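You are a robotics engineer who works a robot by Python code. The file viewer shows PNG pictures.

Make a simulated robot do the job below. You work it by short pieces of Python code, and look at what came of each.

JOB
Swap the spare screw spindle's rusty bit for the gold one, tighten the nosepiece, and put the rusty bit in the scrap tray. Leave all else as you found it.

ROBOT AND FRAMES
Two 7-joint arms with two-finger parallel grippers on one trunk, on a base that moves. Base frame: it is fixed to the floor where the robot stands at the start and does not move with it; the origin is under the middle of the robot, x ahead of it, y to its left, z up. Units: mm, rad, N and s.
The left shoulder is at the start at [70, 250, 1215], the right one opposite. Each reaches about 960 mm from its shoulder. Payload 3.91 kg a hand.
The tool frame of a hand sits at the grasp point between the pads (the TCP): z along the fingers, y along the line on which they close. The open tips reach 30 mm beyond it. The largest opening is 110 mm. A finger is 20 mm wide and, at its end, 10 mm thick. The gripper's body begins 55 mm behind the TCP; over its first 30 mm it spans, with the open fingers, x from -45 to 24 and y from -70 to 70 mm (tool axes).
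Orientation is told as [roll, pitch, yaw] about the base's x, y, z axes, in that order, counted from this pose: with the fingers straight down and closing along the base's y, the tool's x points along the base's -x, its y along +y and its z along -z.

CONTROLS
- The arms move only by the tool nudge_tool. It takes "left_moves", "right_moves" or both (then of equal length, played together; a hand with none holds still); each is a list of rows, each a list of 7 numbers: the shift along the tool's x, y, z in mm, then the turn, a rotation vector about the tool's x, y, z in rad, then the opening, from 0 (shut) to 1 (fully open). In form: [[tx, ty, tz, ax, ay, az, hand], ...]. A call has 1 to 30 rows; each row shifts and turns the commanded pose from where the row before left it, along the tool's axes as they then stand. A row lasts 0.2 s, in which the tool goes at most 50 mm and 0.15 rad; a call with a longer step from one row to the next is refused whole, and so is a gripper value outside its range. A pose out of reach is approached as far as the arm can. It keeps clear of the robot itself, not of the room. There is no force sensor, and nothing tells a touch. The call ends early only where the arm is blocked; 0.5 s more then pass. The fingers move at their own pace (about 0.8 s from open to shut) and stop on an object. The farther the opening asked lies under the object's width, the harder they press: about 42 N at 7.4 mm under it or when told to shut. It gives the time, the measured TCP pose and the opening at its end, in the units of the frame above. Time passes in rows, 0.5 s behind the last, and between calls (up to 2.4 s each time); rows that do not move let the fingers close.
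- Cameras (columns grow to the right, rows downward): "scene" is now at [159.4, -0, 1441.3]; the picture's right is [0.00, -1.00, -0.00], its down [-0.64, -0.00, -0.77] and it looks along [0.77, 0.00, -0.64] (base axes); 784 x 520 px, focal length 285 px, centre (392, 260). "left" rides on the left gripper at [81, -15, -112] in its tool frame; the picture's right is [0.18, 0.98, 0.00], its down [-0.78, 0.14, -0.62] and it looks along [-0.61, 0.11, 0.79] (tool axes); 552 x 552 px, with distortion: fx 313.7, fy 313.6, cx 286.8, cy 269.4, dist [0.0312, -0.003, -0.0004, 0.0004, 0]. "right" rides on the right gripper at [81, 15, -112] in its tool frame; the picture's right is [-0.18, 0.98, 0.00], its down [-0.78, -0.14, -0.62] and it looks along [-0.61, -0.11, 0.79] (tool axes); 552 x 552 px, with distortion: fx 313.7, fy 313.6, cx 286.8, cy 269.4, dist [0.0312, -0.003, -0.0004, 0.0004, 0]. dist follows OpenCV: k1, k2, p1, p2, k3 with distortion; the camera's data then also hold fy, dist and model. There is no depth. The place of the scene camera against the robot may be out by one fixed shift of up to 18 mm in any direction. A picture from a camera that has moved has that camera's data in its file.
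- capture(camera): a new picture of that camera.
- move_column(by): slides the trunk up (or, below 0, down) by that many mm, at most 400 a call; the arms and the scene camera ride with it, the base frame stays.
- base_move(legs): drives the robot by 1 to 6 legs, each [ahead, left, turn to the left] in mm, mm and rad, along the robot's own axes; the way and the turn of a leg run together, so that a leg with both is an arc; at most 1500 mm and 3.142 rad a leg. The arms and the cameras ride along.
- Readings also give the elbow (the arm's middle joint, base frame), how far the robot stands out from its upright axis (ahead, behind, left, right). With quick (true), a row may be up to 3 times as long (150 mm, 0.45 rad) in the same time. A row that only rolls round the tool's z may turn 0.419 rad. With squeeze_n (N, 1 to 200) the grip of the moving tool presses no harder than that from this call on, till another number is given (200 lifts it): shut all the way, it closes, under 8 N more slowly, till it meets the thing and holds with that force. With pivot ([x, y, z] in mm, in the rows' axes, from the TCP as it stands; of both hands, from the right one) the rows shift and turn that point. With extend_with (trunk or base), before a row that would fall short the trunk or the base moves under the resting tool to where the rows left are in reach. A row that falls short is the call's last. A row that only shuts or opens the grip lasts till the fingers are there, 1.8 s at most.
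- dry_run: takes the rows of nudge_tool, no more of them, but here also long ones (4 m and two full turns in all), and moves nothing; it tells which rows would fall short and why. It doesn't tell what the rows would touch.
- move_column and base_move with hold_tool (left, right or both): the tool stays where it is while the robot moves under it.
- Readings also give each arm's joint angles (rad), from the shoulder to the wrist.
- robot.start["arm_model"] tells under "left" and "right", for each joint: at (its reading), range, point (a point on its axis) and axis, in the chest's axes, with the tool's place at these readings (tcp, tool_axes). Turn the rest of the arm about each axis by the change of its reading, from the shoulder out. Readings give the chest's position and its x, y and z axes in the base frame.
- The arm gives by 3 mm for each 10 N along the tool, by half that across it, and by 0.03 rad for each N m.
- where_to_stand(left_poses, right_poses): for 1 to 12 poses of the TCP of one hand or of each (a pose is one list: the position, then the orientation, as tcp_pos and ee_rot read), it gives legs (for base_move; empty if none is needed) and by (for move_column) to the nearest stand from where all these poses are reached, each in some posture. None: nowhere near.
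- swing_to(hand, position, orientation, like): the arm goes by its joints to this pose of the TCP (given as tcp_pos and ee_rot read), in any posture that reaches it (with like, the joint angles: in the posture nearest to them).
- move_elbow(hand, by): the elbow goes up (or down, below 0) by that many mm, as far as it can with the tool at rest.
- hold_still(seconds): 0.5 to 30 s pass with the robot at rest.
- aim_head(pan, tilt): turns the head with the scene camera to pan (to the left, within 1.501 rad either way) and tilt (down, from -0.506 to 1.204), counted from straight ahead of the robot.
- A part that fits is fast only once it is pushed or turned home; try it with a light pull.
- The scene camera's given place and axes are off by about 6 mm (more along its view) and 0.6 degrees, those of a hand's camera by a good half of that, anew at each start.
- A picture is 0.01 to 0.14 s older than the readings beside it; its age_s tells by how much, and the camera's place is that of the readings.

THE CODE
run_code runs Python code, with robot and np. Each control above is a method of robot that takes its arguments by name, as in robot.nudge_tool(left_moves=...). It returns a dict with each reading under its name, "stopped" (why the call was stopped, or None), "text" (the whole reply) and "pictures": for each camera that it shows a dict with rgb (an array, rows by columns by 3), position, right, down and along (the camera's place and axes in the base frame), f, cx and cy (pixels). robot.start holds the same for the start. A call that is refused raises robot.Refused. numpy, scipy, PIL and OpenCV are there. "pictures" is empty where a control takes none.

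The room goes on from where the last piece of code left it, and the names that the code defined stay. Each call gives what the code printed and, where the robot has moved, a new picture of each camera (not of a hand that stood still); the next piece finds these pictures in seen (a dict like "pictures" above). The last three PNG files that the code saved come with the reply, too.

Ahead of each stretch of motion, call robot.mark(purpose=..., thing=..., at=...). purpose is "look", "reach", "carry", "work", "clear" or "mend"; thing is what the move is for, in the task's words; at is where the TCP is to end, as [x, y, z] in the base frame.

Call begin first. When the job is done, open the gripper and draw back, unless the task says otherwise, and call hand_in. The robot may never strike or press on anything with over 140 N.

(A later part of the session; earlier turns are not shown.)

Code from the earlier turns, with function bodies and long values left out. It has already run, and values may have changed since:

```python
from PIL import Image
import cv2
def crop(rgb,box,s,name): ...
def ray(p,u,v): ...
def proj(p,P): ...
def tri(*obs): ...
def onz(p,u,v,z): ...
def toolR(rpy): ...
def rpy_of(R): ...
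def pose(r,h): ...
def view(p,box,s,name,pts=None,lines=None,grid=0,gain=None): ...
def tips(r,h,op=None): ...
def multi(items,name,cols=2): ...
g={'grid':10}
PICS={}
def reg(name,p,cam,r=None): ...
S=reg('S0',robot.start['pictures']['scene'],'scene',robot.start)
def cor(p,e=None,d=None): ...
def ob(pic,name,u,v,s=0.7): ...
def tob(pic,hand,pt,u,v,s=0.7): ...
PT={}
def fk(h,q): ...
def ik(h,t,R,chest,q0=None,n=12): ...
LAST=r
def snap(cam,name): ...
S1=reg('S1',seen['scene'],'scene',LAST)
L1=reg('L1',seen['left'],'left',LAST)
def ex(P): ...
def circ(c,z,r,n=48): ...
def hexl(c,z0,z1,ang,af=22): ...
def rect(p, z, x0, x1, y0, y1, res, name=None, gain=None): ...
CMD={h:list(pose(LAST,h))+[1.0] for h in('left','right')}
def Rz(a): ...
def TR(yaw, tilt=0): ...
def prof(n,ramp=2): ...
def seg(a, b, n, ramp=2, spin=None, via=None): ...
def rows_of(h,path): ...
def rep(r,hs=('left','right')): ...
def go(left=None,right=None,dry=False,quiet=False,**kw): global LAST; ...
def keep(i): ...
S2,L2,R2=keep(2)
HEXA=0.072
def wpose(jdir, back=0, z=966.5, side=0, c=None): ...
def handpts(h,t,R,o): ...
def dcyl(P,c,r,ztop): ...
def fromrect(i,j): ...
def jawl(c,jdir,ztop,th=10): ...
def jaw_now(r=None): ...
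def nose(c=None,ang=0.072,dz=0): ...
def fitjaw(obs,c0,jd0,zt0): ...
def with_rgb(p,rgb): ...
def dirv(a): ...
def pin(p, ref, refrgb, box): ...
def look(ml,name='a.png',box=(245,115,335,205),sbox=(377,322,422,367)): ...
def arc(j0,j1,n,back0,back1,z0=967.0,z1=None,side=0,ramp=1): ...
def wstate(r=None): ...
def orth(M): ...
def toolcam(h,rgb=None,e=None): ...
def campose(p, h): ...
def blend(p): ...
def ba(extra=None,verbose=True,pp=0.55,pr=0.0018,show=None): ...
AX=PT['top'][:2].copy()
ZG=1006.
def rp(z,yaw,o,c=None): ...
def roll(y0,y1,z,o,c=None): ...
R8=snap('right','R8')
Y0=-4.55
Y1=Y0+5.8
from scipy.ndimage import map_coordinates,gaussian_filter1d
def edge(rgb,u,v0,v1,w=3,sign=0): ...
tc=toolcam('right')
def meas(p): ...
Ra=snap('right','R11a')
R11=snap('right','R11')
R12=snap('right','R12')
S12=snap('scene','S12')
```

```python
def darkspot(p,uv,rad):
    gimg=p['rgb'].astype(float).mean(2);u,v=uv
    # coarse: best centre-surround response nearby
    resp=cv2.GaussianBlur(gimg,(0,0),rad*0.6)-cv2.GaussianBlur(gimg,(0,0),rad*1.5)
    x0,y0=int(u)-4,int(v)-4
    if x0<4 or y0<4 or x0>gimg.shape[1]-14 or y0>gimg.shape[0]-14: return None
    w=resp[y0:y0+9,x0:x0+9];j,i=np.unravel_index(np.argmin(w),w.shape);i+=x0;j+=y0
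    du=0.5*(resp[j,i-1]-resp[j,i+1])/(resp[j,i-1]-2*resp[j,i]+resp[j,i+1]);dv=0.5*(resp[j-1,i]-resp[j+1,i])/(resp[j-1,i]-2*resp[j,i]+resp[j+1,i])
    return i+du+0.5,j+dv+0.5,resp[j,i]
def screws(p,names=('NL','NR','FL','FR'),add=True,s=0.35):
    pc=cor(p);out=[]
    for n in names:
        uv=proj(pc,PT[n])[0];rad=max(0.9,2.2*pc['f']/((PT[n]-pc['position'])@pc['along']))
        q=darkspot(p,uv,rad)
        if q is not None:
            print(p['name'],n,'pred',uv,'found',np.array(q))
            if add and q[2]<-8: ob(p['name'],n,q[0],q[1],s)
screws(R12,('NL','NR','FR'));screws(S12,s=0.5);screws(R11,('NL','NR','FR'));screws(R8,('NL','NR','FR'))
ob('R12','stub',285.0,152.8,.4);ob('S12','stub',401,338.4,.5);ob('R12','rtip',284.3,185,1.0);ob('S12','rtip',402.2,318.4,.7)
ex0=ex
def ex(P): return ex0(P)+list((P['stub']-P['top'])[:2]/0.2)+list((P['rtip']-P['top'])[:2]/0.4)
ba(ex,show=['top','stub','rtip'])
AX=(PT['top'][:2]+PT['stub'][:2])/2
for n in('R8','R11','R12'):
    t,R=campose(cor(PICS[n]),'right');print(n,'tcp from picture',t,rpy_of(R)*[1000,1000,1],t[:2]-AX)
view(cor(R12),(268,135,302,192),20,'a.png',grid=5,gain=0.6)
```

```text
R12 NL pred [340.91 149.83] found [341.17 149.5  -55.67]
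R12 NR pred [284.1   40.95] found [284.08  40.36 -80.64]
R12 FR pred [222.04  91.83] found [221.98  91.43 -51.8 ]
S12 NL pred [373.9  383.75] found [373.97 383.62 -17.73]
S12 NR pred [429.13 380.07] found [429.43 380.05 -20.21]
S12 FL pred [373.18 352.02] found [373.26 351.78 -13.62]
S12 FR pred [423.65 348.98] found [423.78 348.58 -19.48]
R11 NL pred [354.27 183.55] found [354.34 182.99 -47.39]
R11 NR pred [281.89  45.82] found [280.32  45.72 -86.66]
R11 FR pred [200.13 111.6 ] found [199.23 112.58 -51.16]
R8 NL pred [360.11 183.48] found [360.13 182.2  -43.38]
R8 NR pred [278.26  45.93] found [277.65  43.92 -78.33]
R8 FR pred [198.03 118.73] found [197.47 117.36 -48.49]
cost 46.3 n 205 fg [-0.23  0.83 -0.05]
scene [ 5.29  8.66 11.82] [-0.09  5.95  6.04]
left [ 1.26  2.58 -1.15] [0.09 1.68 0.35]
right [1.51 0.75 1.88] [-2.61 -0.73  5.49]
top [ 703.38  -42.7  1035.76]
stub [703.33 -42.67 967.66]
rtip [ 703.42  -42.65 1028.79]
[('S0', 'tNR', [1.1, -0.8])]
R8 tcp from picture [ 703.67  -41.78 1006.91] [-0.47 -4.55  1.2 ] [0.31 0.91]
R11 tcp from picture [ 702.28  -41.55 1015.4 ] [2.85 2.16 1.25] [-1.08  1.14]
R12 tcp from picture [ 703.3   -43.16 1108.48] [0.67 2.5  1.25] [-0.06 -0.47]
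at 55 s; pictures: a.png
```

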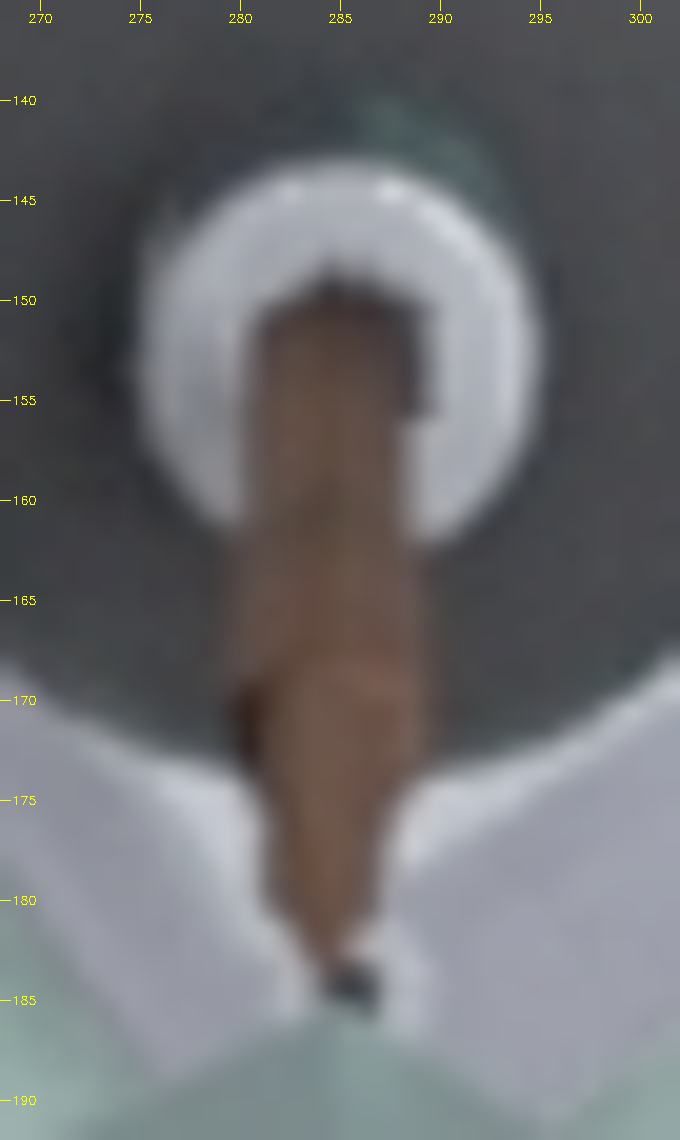

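```python
RB=[v.copy() if hasattr(v,'copy') else v for v in CMD['right']]
PARK=(np.array([548,-182,1095.]),TR(Y1),0.0)
BY=HEXA-np.pi/3
CMD['left'][0]=CMD['left'][0]+[-0.4,0.2,-1.8]
pre=(np.array([AX[0],AX[1],1052.]),TR(BY),0.25)
pr=seg(CMD['right'],PARK,9)
pl=[tuple(CMD['left'])]*1+seg(CMD['left'],pre,13,via=[[690,60,1085],[AX[0],AX[1],1090]])
prr=pr+[pr[-1]]*(len(pl)-len(pr))
from scipy.spatial.distance import cdist
print('hands',min(cdist(handpts('left',*a),handpts('right',*b)).min() for a,b in zip(pl,prr)),'bit',[round(dcyl(handpts('left',*a),AX,3.7,1029)) for a in pl])
go(pl,pr,dry=True)
robot.mark(purpose='reach',thing='rusty bit',at=[float(AX[0]),float(AX[1]),1010])
r=go(pl,pr)
```

```text
hands 53.56842362431239 bit [200, 190, 171, 147, 121, 92, 67, 45, 28, 17, 12, 10, 10, 10]
left_moves 14 max step 35.6 0.026
right_moves 14 max step 29.9 0.0
every row is in reach
t 58.5 chest [222.3, -24.5, 1209.4]
left tcp [ 702.2  -43.  1053.9] rot [0.0, 0.0, -0.972] open 28.0 | err [-1.15 -0.31  1.9 ] [0.  0.  3.2] q [1.546, 0.29, -1.449, 1.857, 1.578, -1.688, 0.59]
right tcp [ 548.4 -183.9 1094.7] rot [-0.001, -0.002, 1.251] open 20.1 | err [ 0.4 -1.9 -0.3] [ 1.6 -1.6  1. ] q [1.801, 0.827, -1.501, 2.506, -1.29, 1.587, -2.697]
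at 59 s; pictures: scene, right, left
```

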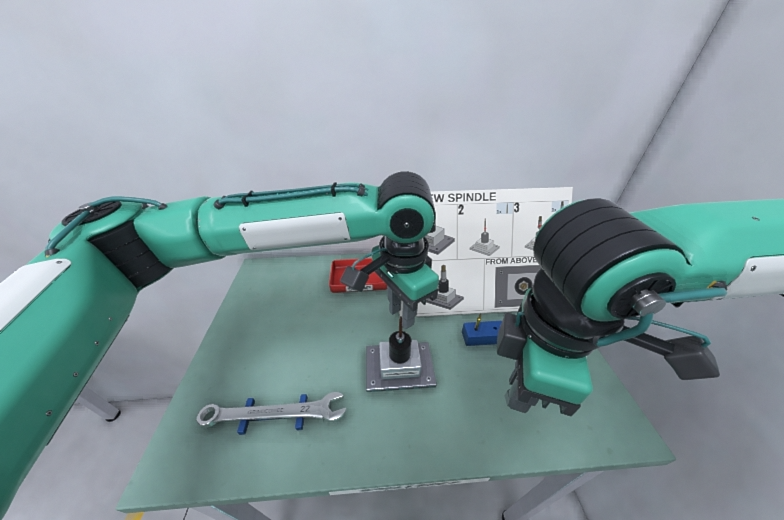

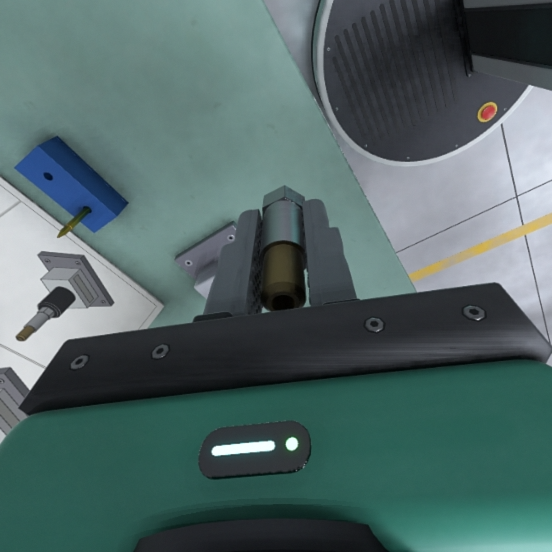

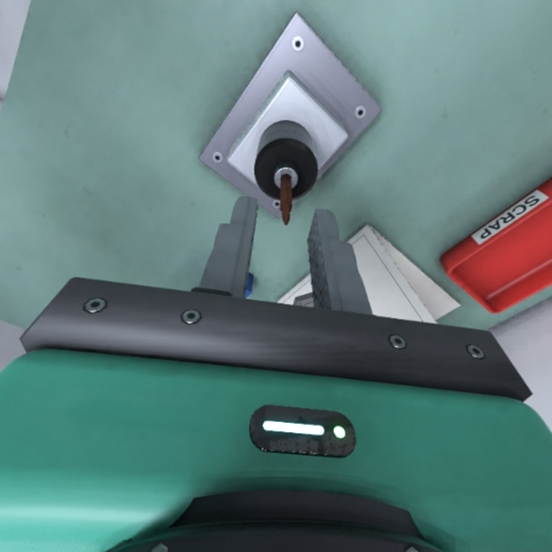

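```python
S13,L13,R13=keep(13)
screws(L13,('NL','NR','FL'))
view(cor(L13),(240,150,325,245),13,'a.png',grid=5,gain=0.6,pts=[PT['stub'],PT['rtip']])
view(cor(R13),(40,185,110,245),14,'b.png',grid=5,gain=0.6,pts=[PT['gbase'],PT['gtip'],PT['hole2']])
view(cor(R2),(360,48,395,78),28,'c.png',grid=5,gain=0.6)
```

```text
L13 NL pred [297.86  43.66] found [297.92  43.98 -82.41]
L13 NR pred [217.62 157.57] found [217.43 157.82 -49.06]
L13 FL pred [360.77 112.2 ] found [360.54 112.6  -54.49]
at 59 s; pictures: a.png, b.png, c.png
```

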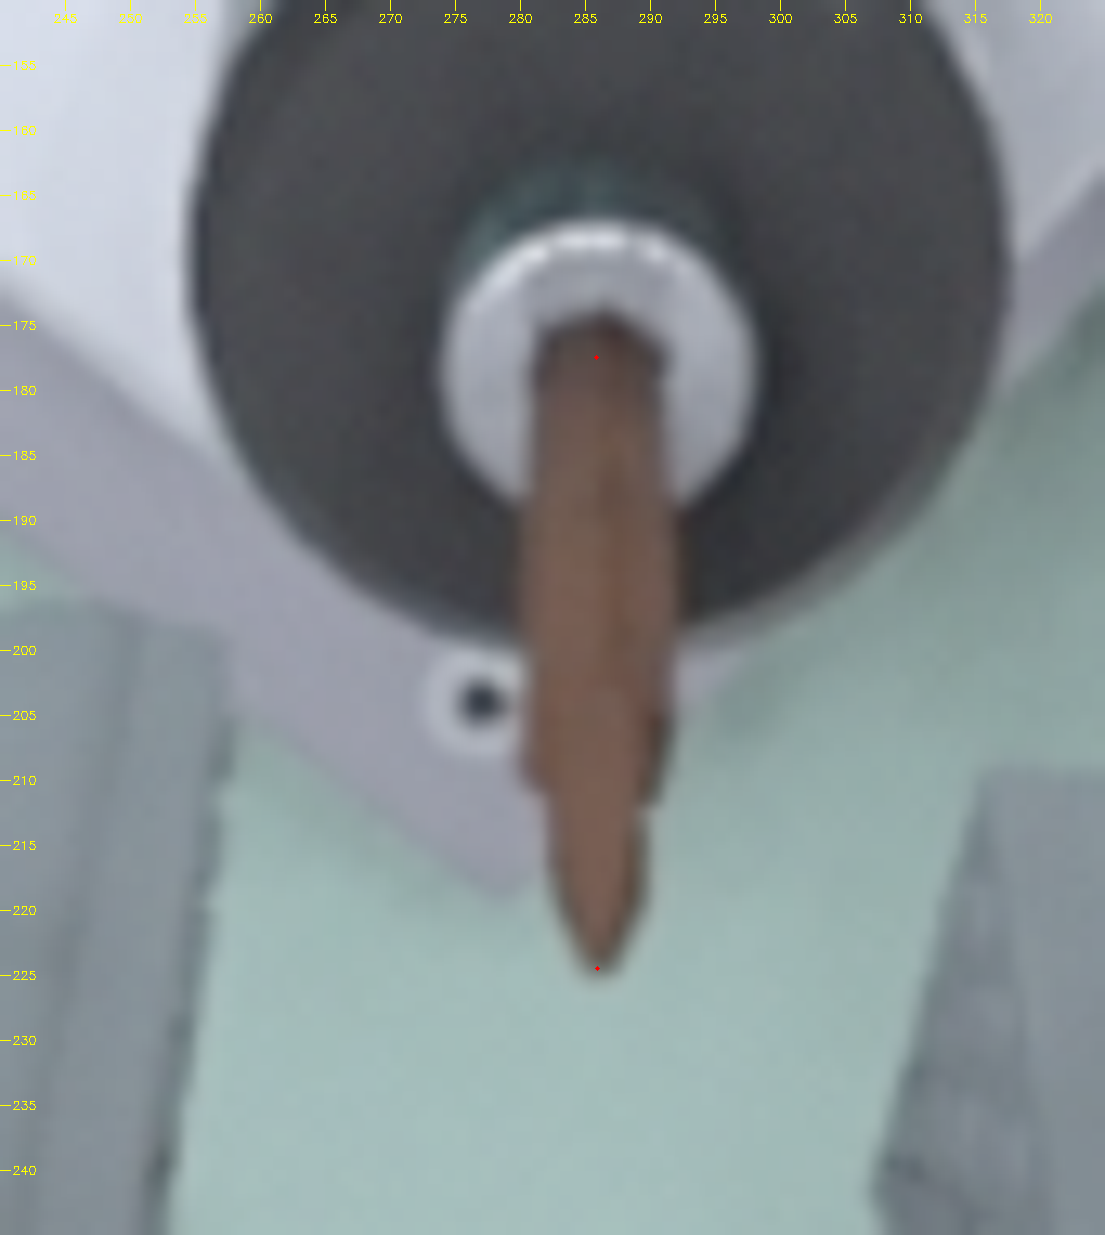

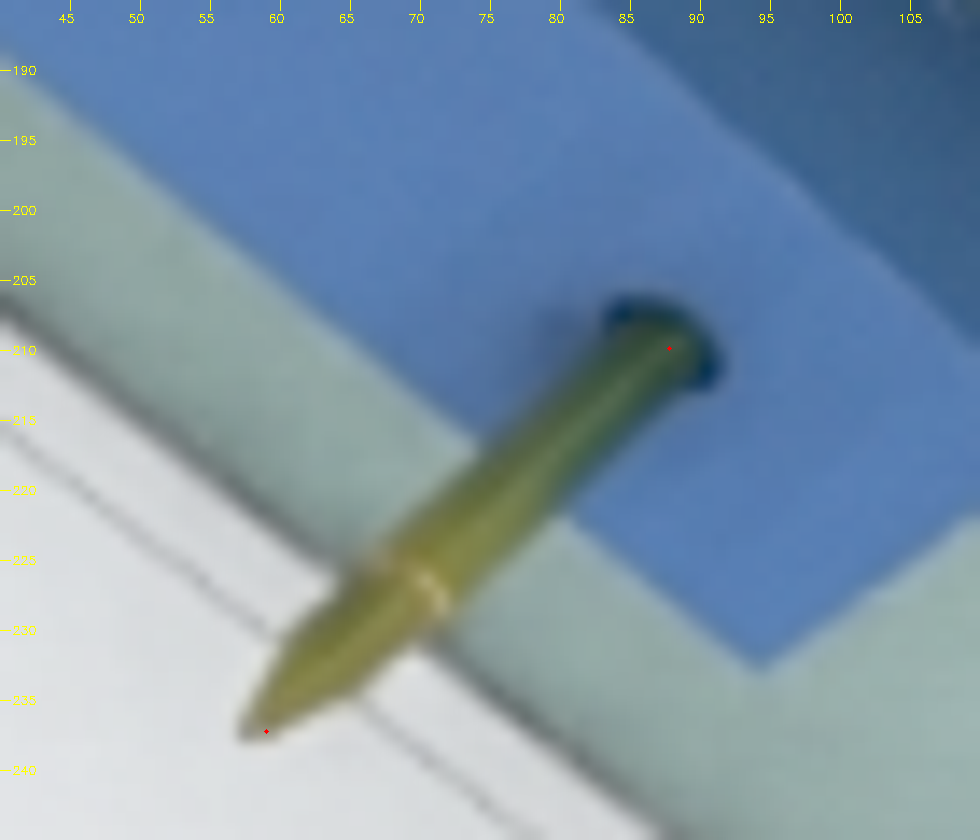

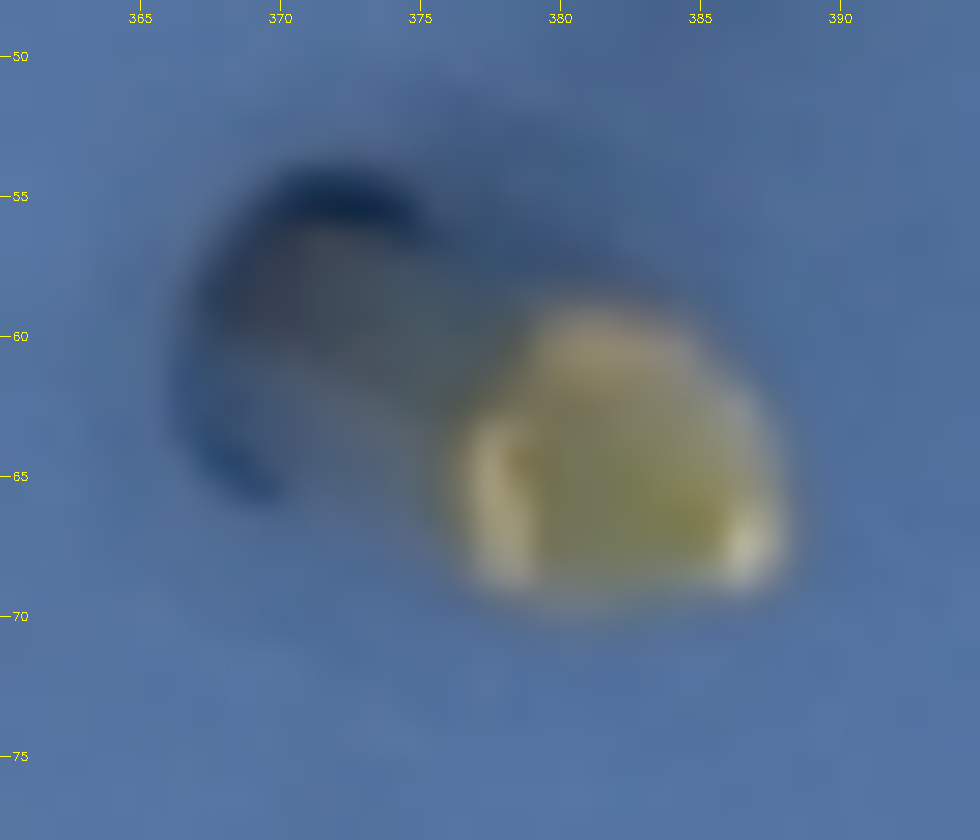

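```python
ob('L13','FR',276.9,204.0,.35);ob('L13','stub',285.9,178.4,.4);ob('L13','rtip',285.9,224.8,.7)
ob('R13','gbase',87.3,209.8,.7);ob('R13','gtip',57.6,237.5,.7);ob('R13','hFL',94.3,233,.6);ob('R2','gtip',386.8,67,1.0)
tob('L13','left',(10,-14,30),257.5,198.6);tob('L13','left',(10,14,30),315.5,208.8);tob('L13','left',(-10,14,30),306.7,241.5)
ba(ex,show=['top','stub','rtip','gbase','gtip'])
AX=(PT['top'][:2]+PT['stub'][:2])/2
t,R=campose(cor(L13),'left');print('tcp from picture',t,rpy_of(R)*[1000,1000,1],R.T@(PT['stub']-t),R.T@(PT['rtip']-t))
CMD['left'][0]=t.copy()
ZB=1008.
def lp_(z,o,yaw=None,c=None): c=AX if c is None else c;return (np.array([c[0],c[1],z],float),TR(BY if yaw is None else yaw),o)
r=go(seg(CMD['left'],lp_(ZB,0.16),5)+[lp_(ZB,0)])
L14=snap('left','L14');view(cor(L14),(240,160,330,310),7,'a.png',grid=10,gain=0.6)
```

```text
cost 51.7 n 231 fg [-0.21  0.77 -0.07]
scene [ 5.22  8.59 11.8 ] [-0.19  5.98  6.11]
left [ 1.2   2.3  -0.91] [-0.74  2.49 -0.3 ]
right [1.46 0.77 1.99] [-2.45 -0.48  5.78]
top [ 703.44  -42.62 1035.71]
stub [703.42 -42.61 967.92]
rtip [ 703.48  -42.53 1028.48]
gbase [ 775.89 -215.81  893.45]
gtip [ 776.07 -215.7   949.44]
[('S0', 'tNR', [1.0, -0.8])]
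tcp from picture [ 702.9   -43.69 1053.43] [ 0.38 -1.06 -0.97] [ 0.69  1.   85.51] [ 0.65  1.13 24.95]
t 60.3 chest [222.5, -26.0, 1212.8]
left tcp [ 704.4  -43.4 1007.9] rot [0.003, 0.002, -0.972] open 5.4 | err [ 0.97 -0.78 -0.1 ] [ 3.3 -1.4  3.2] q [1.484, 0.293, -1.51, 1.859, 1.494, -1.632, 0.581]
at 60 s; pictures: scene, left, a.png
```

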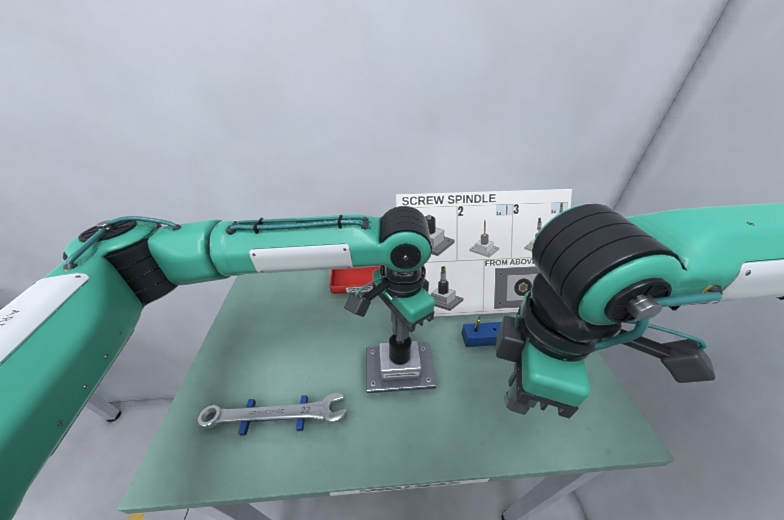

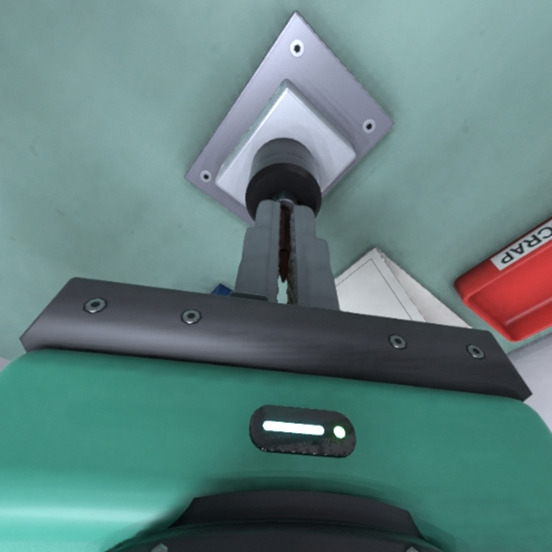

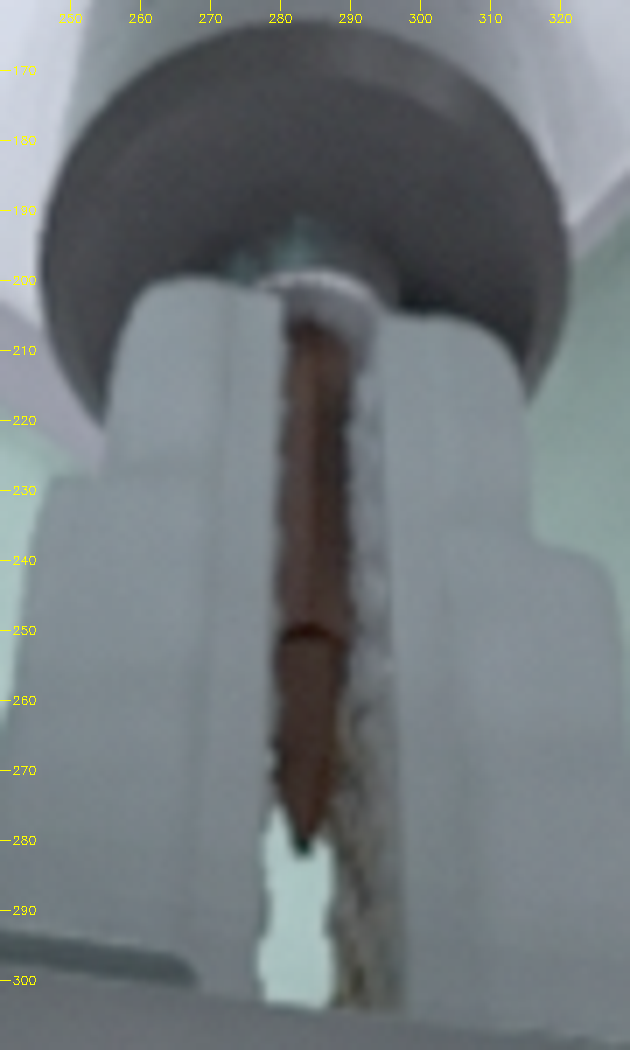

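```python
robot.mark(purpose='work',thing='rusty bit',at=[float(AX[0]),float(AX[1]),ZB+42])
r=go([lp_(ZB+z,0) for z in(2,5,9,14,20,27,34,39,42)])
L15=snap('left','L15');S15=snap('scene','S15')
multi([(cor(L15),(250,140,325,295),7,dict(grid=10,gain=0.6)),(S15,(380,300,425,370),14,dict(gain=0.7,grid=10))],'a.png')
```

```text
t 62.4 chest [222.7, -26.0, 1212.8]
left tcp [ 704.7  -42.  1049.8] rot [0.001, 0.0, -0.972] open 5.3 | err [ 1.27  0.62 -0.2 ] [ 0.6 -0.8  3.2] q [1.534, 0.291, -1.456, 1.857, 1.562, -1.682, 0.585]
at 62 s; pictures: scene, left, a.png
```

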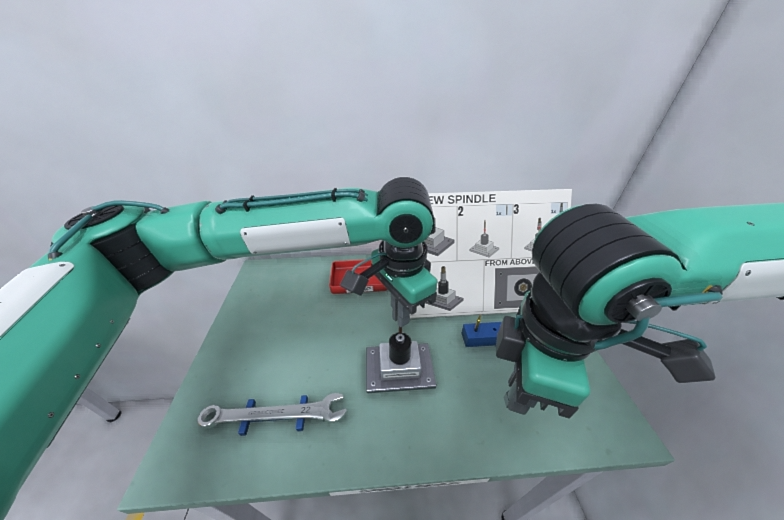

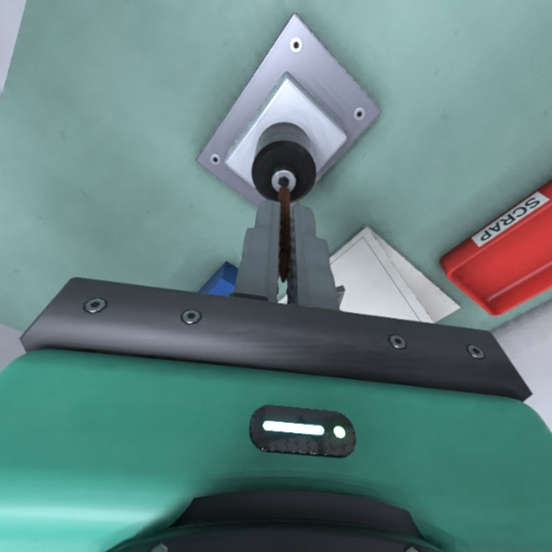

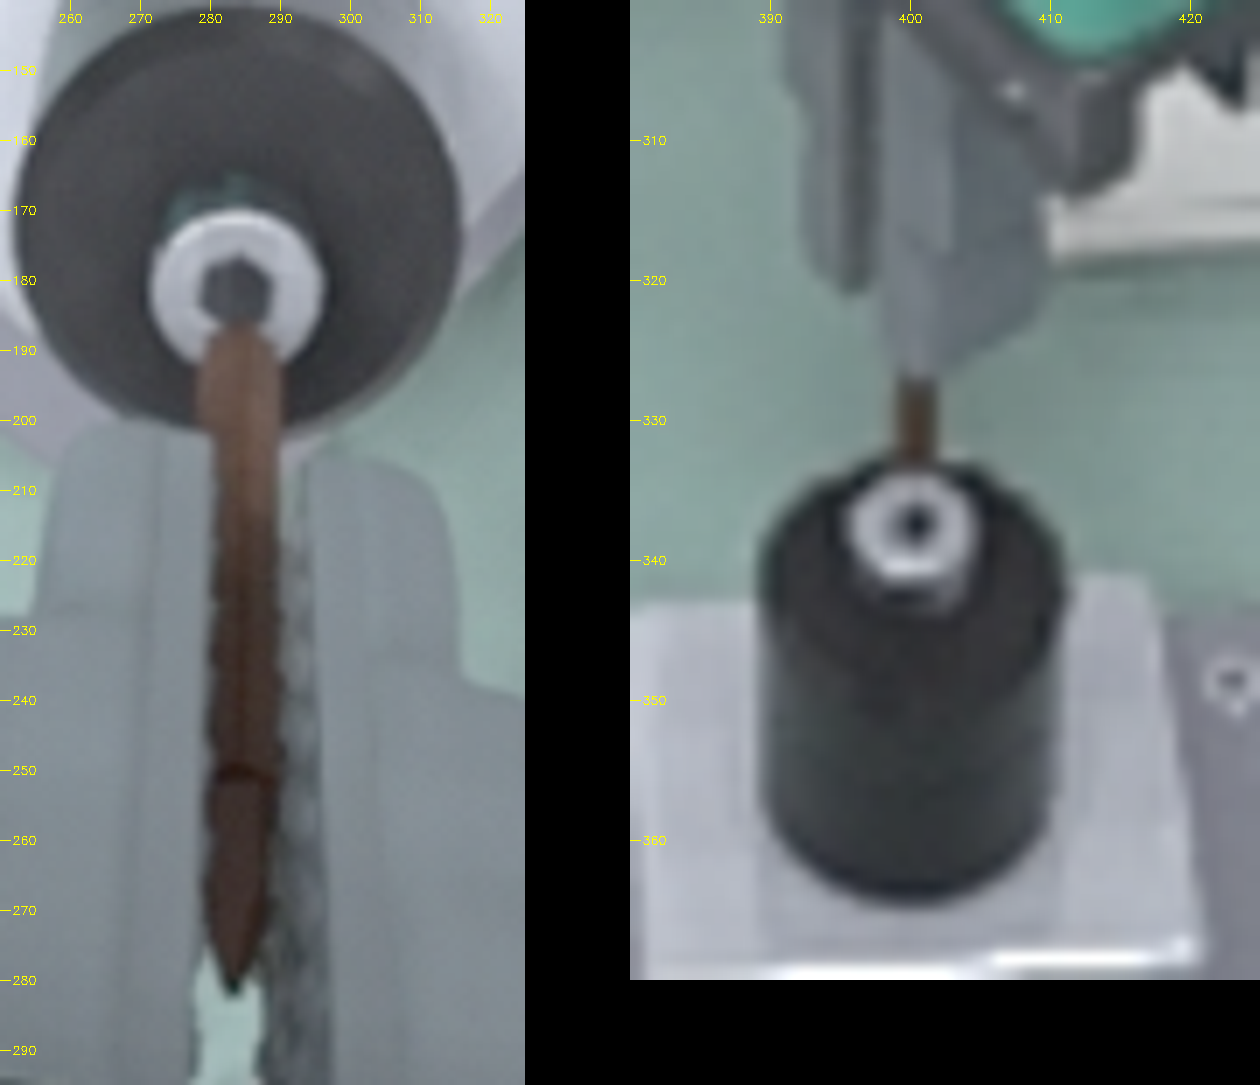

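```python
screws(L14,('NL','NR','FL'));screws(L15,('NL','NR','FL'));ob('L15','stub',283.8,181.5,.3)
ba(ex,show=['top','stub','rtip','trNL','trNR','trFL'])
for p in(L14,L15):
    t,R=campose(cor(p),'left');print('tcp from picture',t,rpy_of(R)*[1000,1000,1],R.T@(PT['stub']-t),R.T@(PT['rtip']-t))
tl=toolcam('left',L15['rgb'])
def onx(p,u,v,x):
    o,d=ray(p,u,v);return o+d*(x-o[0])/d[0]
print('tip',onx(tl,283.4,282.4,0),'shoulder',onx(tl,284,250,3.3),'end',onx(tl,284.3,185.8,3.66))
print([onz(cor(L15),u,v,968)[:2]-AX for u,v in[(284.3,176),(289.2,179),(288.6,184.5),(278.5,183.3),(279.3,178)]])
TRAY=np.array([973,68.])
for tilt in(0.6,0.8):
  for yaw in(-0.3,0,0.3):
    q,e,el=ik('left',np.array([930,68,905.]),TR(yaw,tilt),np.array(LAST['chest position']),q0=LAST['left_joint angles'],n=1);print(tilt,yaw,q,round(e,1),el.round())
```

```text
L14 NL pred [295.95  49.59] found [297.23  48.58 -87.84]
L14 NR pred [205.57 177.08] found [206.14 176.89 -48.32]
L14 FL pred [367.89 126.94] found [369.27 126.5  -56.36]
L15 NL pred [293.74  48.06] found [296.18  45.16 -84.59]
L15 NR pred [213.94 161.48] found [215.4  159.81 -49.56]
L15 FL pred [357.12 116.3 ] found [359.46 114.23 -53.5 ]
cost 56.7 n 245 fg [-0.21  0.74 -0.08]
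scene [ 5.14  8.53 11.76] [-0.16  5.96  6.24]
left [ 1.18  2.19 -0.75] [-1.22  2.47 -0.64]
right [1.42 0.77 2.04] [-2.54 -0.36  5.88]
top [ 703.6   -42.48 1035.63]
stub [703.61 -42.47 967.99]
rtip [ 703.64  -42.39 1028.39]
trNL [918.53 140.42 888.35]
trNR [934.72 -16.53 886.81]
trFL [1021.7   147.64  890.18]
[]
tcp from picture [ 703.94  -42.82 1008.56] [ 3.95  3.   -0.97] [ 0.36 -0.24 40.57] [  0.59   0.07 -19.83]
tcp from picture [ 703.66  -42.13 1050.01] [ 0.38  0.18 -0.97] [-0.27 -0.26 82.02] [-0.21 -0.17 21.61]
tip [  0.     0.23 -19.42] shoulder [ 3.3  -0.22 -1.61] end [ 3.66 -0.48 65.86]
[array([-2.05,  2.99]), array([1.6, 3.8]), array([3.95, 0.9 ]), array([-1.31, -3.16]), array([-3.41, -0.22])]
0.6 -0.3 [ 1.15  0.51 -1.36  1.57  0.78 -1.12  0.81] 0.0 [ 616.  404. 1071.]
0.6 0 [ 1.23  0.46 -1.49  1.55  0.72 -1.24  1.2 ] 0.0 [ 635.  386. 1095.]
0.6 0.3 [ 1.33  0.39 -1.63  1.5   0.76 -1.36  1.55] 0.0 [ 655.  358. 1125.]
0.8 -0.3 [ 0.99  0.53 -1.22  1.65  0.51 -1.04  0.85] 0.0 [ 588.  412. 1025.]
0.8 0 [ 1.11  0.48 -1.4   1.63  0.41 -1.23  1.26] 0.0 [ 615.  392. 1055.]
0.8 0.3 [ 1.26  0.39 -1.61  1.56  0.48 -1.41  1.63] 0.0 [ 647.  360. 1100.]
at 62 s; pictures: none, as the robot has not moved
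```

```python
AX=(PT['top'][:2]+PT['stub'][:2])/2
CMD['left'][0]=np.array([703.7,-42.2,1050.0])
cA=tri((cor(S),401.3,160),(cor(S1),397,194.5))[0];cB=tri((cor(S),541,156),(cor(S1),571.5,189.5))[0];print('card top',cA,cB)
f1=np.array([838,-48,860.]);f2=np.array([866,-465,860.]);bk=onz(cor(L1),83,229.5,860);print('back foot',bk)
cA=np.array([cA[0],cA[1],cA[2]]);CARD=[]
for s in np.linspace(0,1,30):
    top=cA+(cB-cA)*s
    for foot in(f1+(f2-f1)*s,bk+(f2-f1)*s):
        CARD+=[foot+(top-foot)*k for k in np.linspace(0,1,22)]
CARD=np.array(CARD)
def armpts(h,t,R,o):
    a=np.linspace(0,2*np.pi,12,endpoint=False)
    W=np.array([(58*np.cos(k),58*np.sin(k),z) for k in a for z in(-130,-160,-190,-230)])
    return np.vstack([handpts(h,t,R,o),t+W@R.T])
def cardclear(h,path): return [int(cdist(armpts(h,*p),CARD).min()) for p in path]
Rt=TR(np.radians(-62),0.8);end=np.array([998,29,869.]);tt=end-Rt@np.array([0,0,65.9]);print(tt)
pl=seg(CMD['left'],(tt,Rt,0),17,via=[[725,40,1085],[880,140,1050],tt+[-10,10,70]])
print(cardclear('left',pl));print(np.array([p[0]+p[1]@[0,0,66] for p in pl]).round())
go(pl,dry=True)
```

```text
card top [ 984.33  -37.33 1125.44] [1009.05 -451.99 1126.36]
back foot [1025.5   -34.72  860.  ]
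[975.81  70.74 914.91]
[160, 159, 157, 153, 150, 139, 129, 121, 113, 109, 108, 108, 97, 90, 86, 85, 85]
[[707. -36. 987.]
 [715. -23. 992.]
 [731.  -4. 996.]
 [752.  14. 997.]
 [776.  30. 996.]
 [802.  43. 992.]
 [830.  53. 986.]
 [857.  60. 978.]
 [884.  64. 968.]
 [909.  64. 957.]
 [932.  61. 944.]
 [952.  57. 931.]
 [969.  50. 916.]
 [983.  42. 901.]
 [992.  35. 885.]
 [997.  31. 874.]
 [998.  29. 869.]]
left_moves 17 max step 29.8 0.054
every row is in reach
at 62 s; pictures: scene
```

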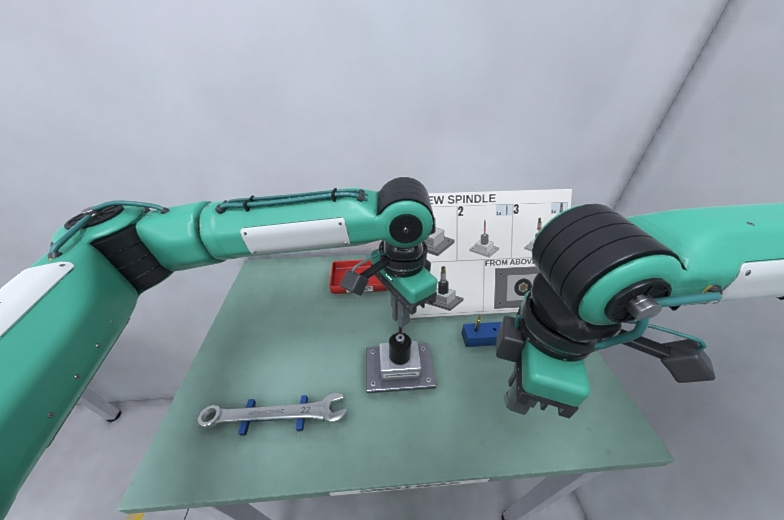

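```python
tt=tt+[0,0,-1.5]
pl=seg(CMD['left'],(tt,Rt,0),17,via=[[725,40,1085],[880,140,1050],tt+[-10,10,70]])
robot.mark(purpose='carry',thing='rusty bit',at=[float(v) for v in tt])
r=go(pl)
```

```text
t 66.8 chest [222.9, -24.1, 1214.0]
left tcp [975.9  71.4 913.6] rot [-0.001, -0.8, -1.075] open 5.3 | err [0.09 0.66 0.19] [-0.3  0.6  6.4] q [1.114, 0.517, -1.22, 1.272, 1.543, -0.834, -0.546]
at 67 s; pictures: scene, left
```

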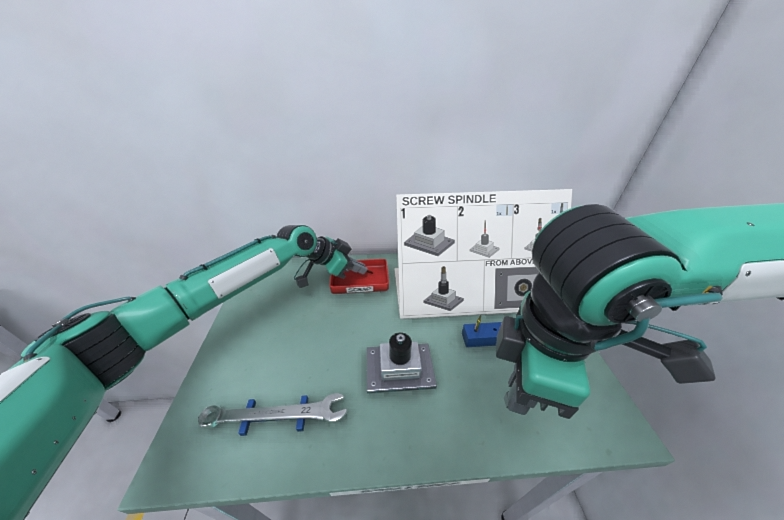

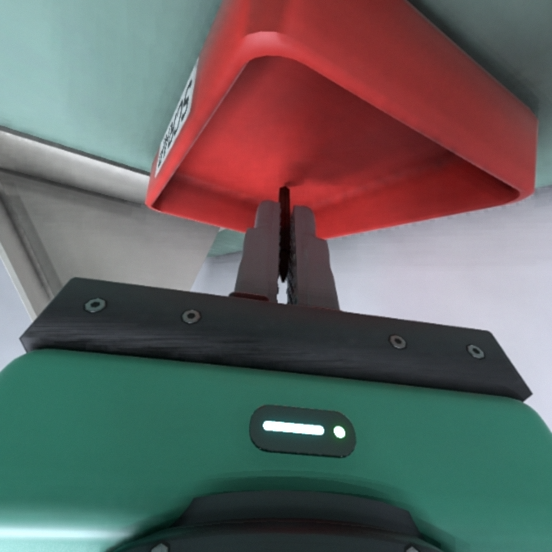

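```python
G=PT['gbase'][:2].copy();print(G)
ims=[rect(cor(R2),931,G[0]-9,G[0]+9,G[1]-9,G[1]+9,0.03,gain=0.7)]
im=ims[0].copy()
for a in np.radians(4.1+60*np.arange(6)):
    cv2.circle(im,(int(300-3.67*np.sin(a)/0.03),int(300-3.67*np.cos(a)/0.03)),4,(255,0,255),-1)
Image.fromarray(np.hstack([ims[0],im])).save('a.png')
gpre=(np.array([G[0],G[1],975.]),TR(BY),0.25)
o1=(CMD['left'][0],CMD['left'][1],0.25)
pl=[o1,o1]+seg(o1,gpre,20,via=[tt+[-30,50,150],[720,120,1090],[745,-170,1090],[G[0],G[1],1060]])
print(cardclear('left',pl));RP=armpts('right',*CMD['right'])
print([int(cdist(armpts('left',*p),RP).min()) for p in pl]);print([int(dcyl(handpts('left',*p),AX,22,968)) for p in pl]);print([int(dcyl(handpts('left',*p),G,3.7,950)) for p in pl])
go(pl,dry=True)
```

```text
[ 775.93 -215.77]
[85, 85, 89, 98, 102, 98, 99, 103, 102, 102, 105, 113, 122, 128, 127, 123, 116, 106, 94, 82, 73, 69]
[372, 372, 367, 357, 338, 313, 285, 254, 220, 186, 151, 119, 94, 72, 55, 45, 51, 62, 52, 53, 57, 61]
[196, 196, 195, 193, 186, 178, 168, 153, 128, 105, 89, 81, 82, 91, 104, 118, 130, 141, 138, 129, 121, 116]
[287, 287, 291, 297, 303, 300, 287, 270, 250, 227, 202, 176, 151, 126, 104, 85, 69, 53, 37, 19, 10, 10]
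left_moves 22 max step 38.7 0.045
every row is in reach
at 67 s; pictures: scene, a.png
```

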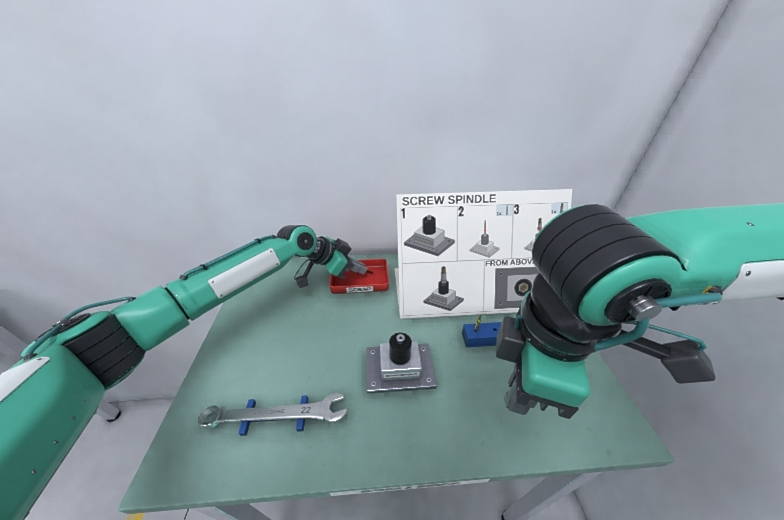

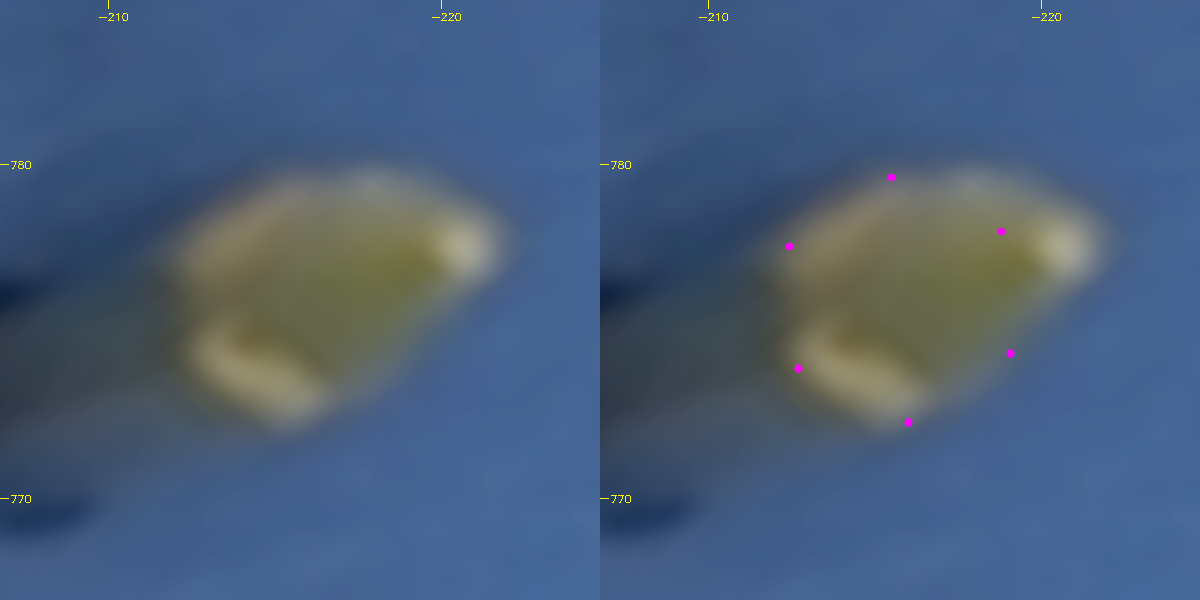

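```python
robot.mark(purpose='clear',thing='rusty bit',at=[float(v) for v in tt])
r=go([o1],quiet=True)
Lt=snap('left','Lt')
pl=seg(o1,gpre,20,via=[tt+[-30,50,150],[735,120,1085],[775,-170,1080],[G[0],G[1],1050]])
cc=cardclear('left',pl);hh=[int(cdist(armpts('left',*p),RP).min()) for p in pl];print(min(cc),min(hh),min(dcyl(handpts('left',*p),G,3.7,950) for p in pl))
assert min(cc)>55 and min(hh)>45
robot.mark(purpose='reach',thing='gold bit',at=[float(G[0]),float(G[1]),930])
r=go(pl)
L16=snap('left','L16');S16=snap('scene','S16')
multi([(Lt,(130,20,430,260),3),(S16,(322,252,397,302),10,g)],'b.png')
view(cor(L16),(245,140,325,245),11,'a.png',grid=5,gain=0.7,pts=[PT['gbase'],PT['gtip']])
```

```text
69 53 10.050000000000018
t 72.6 chest [222.7, -25.4, 1218.9]
left tcp [ 778.  -215.6  973.5] rot [0.007, 0.002, -0.972] open 27.4 | err [ 2.07  0.17 -1.5 ] [ 5.6 -4.7  3.2] q [1.431, -0.168, -1.534, 1.201, 1.412, -1.578, 0.384]
at 73 s; pictures: scene, left, b.png, a.png
```

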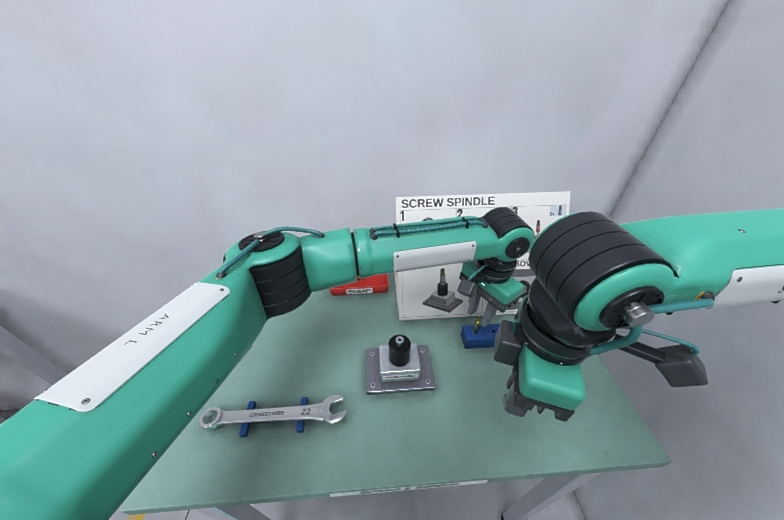

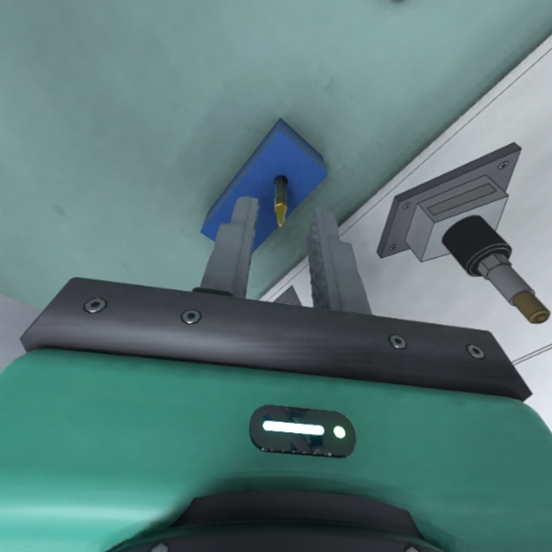

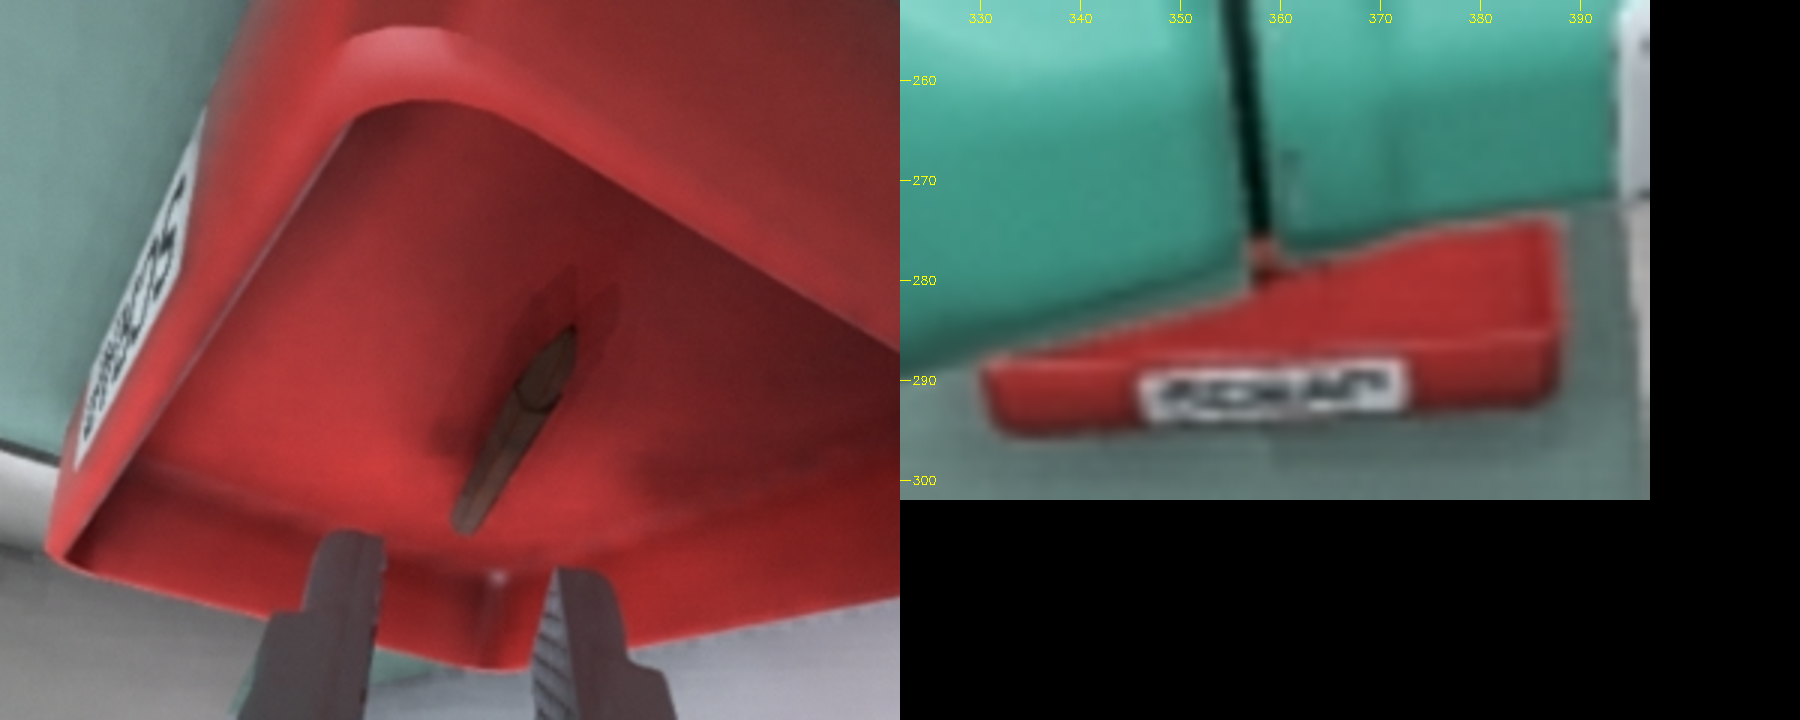

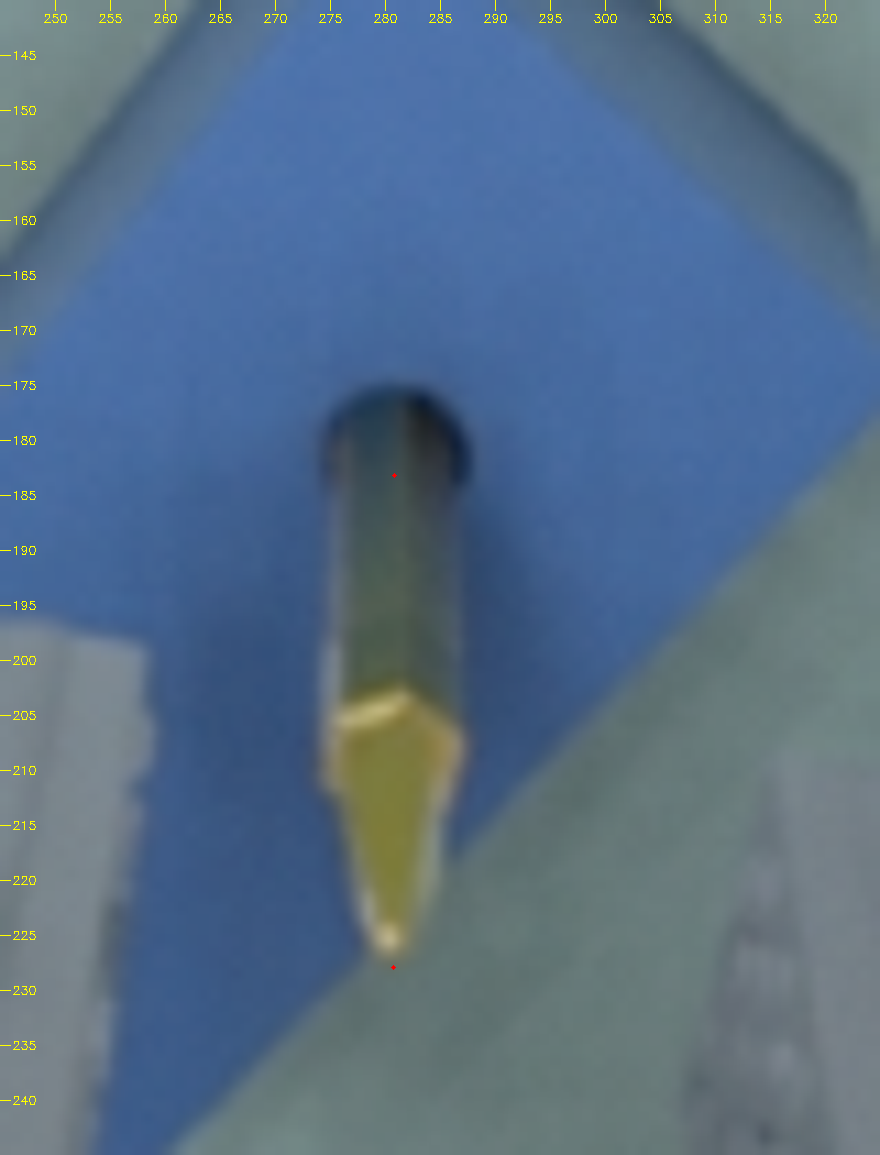

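```python
view(cor(L16),(195,110,335,245),8,'a.png',grid=10,gain=0.7,pts=[PT[n] for n in('hNL','hNR','hFL','hFR','hNLb','hNRb')])
ob('L16','gbase',281.1,181.3,.4);ob('L16','gtip',280.3,226.3,.6)
ba(ex,show=['gbase','gtip'])
t,R=campose(cor(L16),'left');print('tcp from picture',t,rpy_of(R)*[1000,1000,1],R.T@(PT['gbase']-t),R.T@(PT['gtip']-t))
```

```text
cost 57.1 n 249 fg [-0.21  0.74 -0.08]
scene [ 5.16  8.54 11.78] [-0.13  5.92  6.26]
left [ 1.2   2.16 -0.73] [-1.38  2.34 -0.69]
right [1.42 0.77 2.05] [-2.53 -0.34  5.89]
gbase [ 775.91 -215.59  893.44]
gtip [ 776.   -215.73  949.71]
[]
tcp from picture [ 777.37 -215.11  973.23] [ 7.51  1.31 -0.97] [ 0.33 -2.08 79.78] [ 0.23 -1.66 23.51]
at 73 s; pictures: a.png
```

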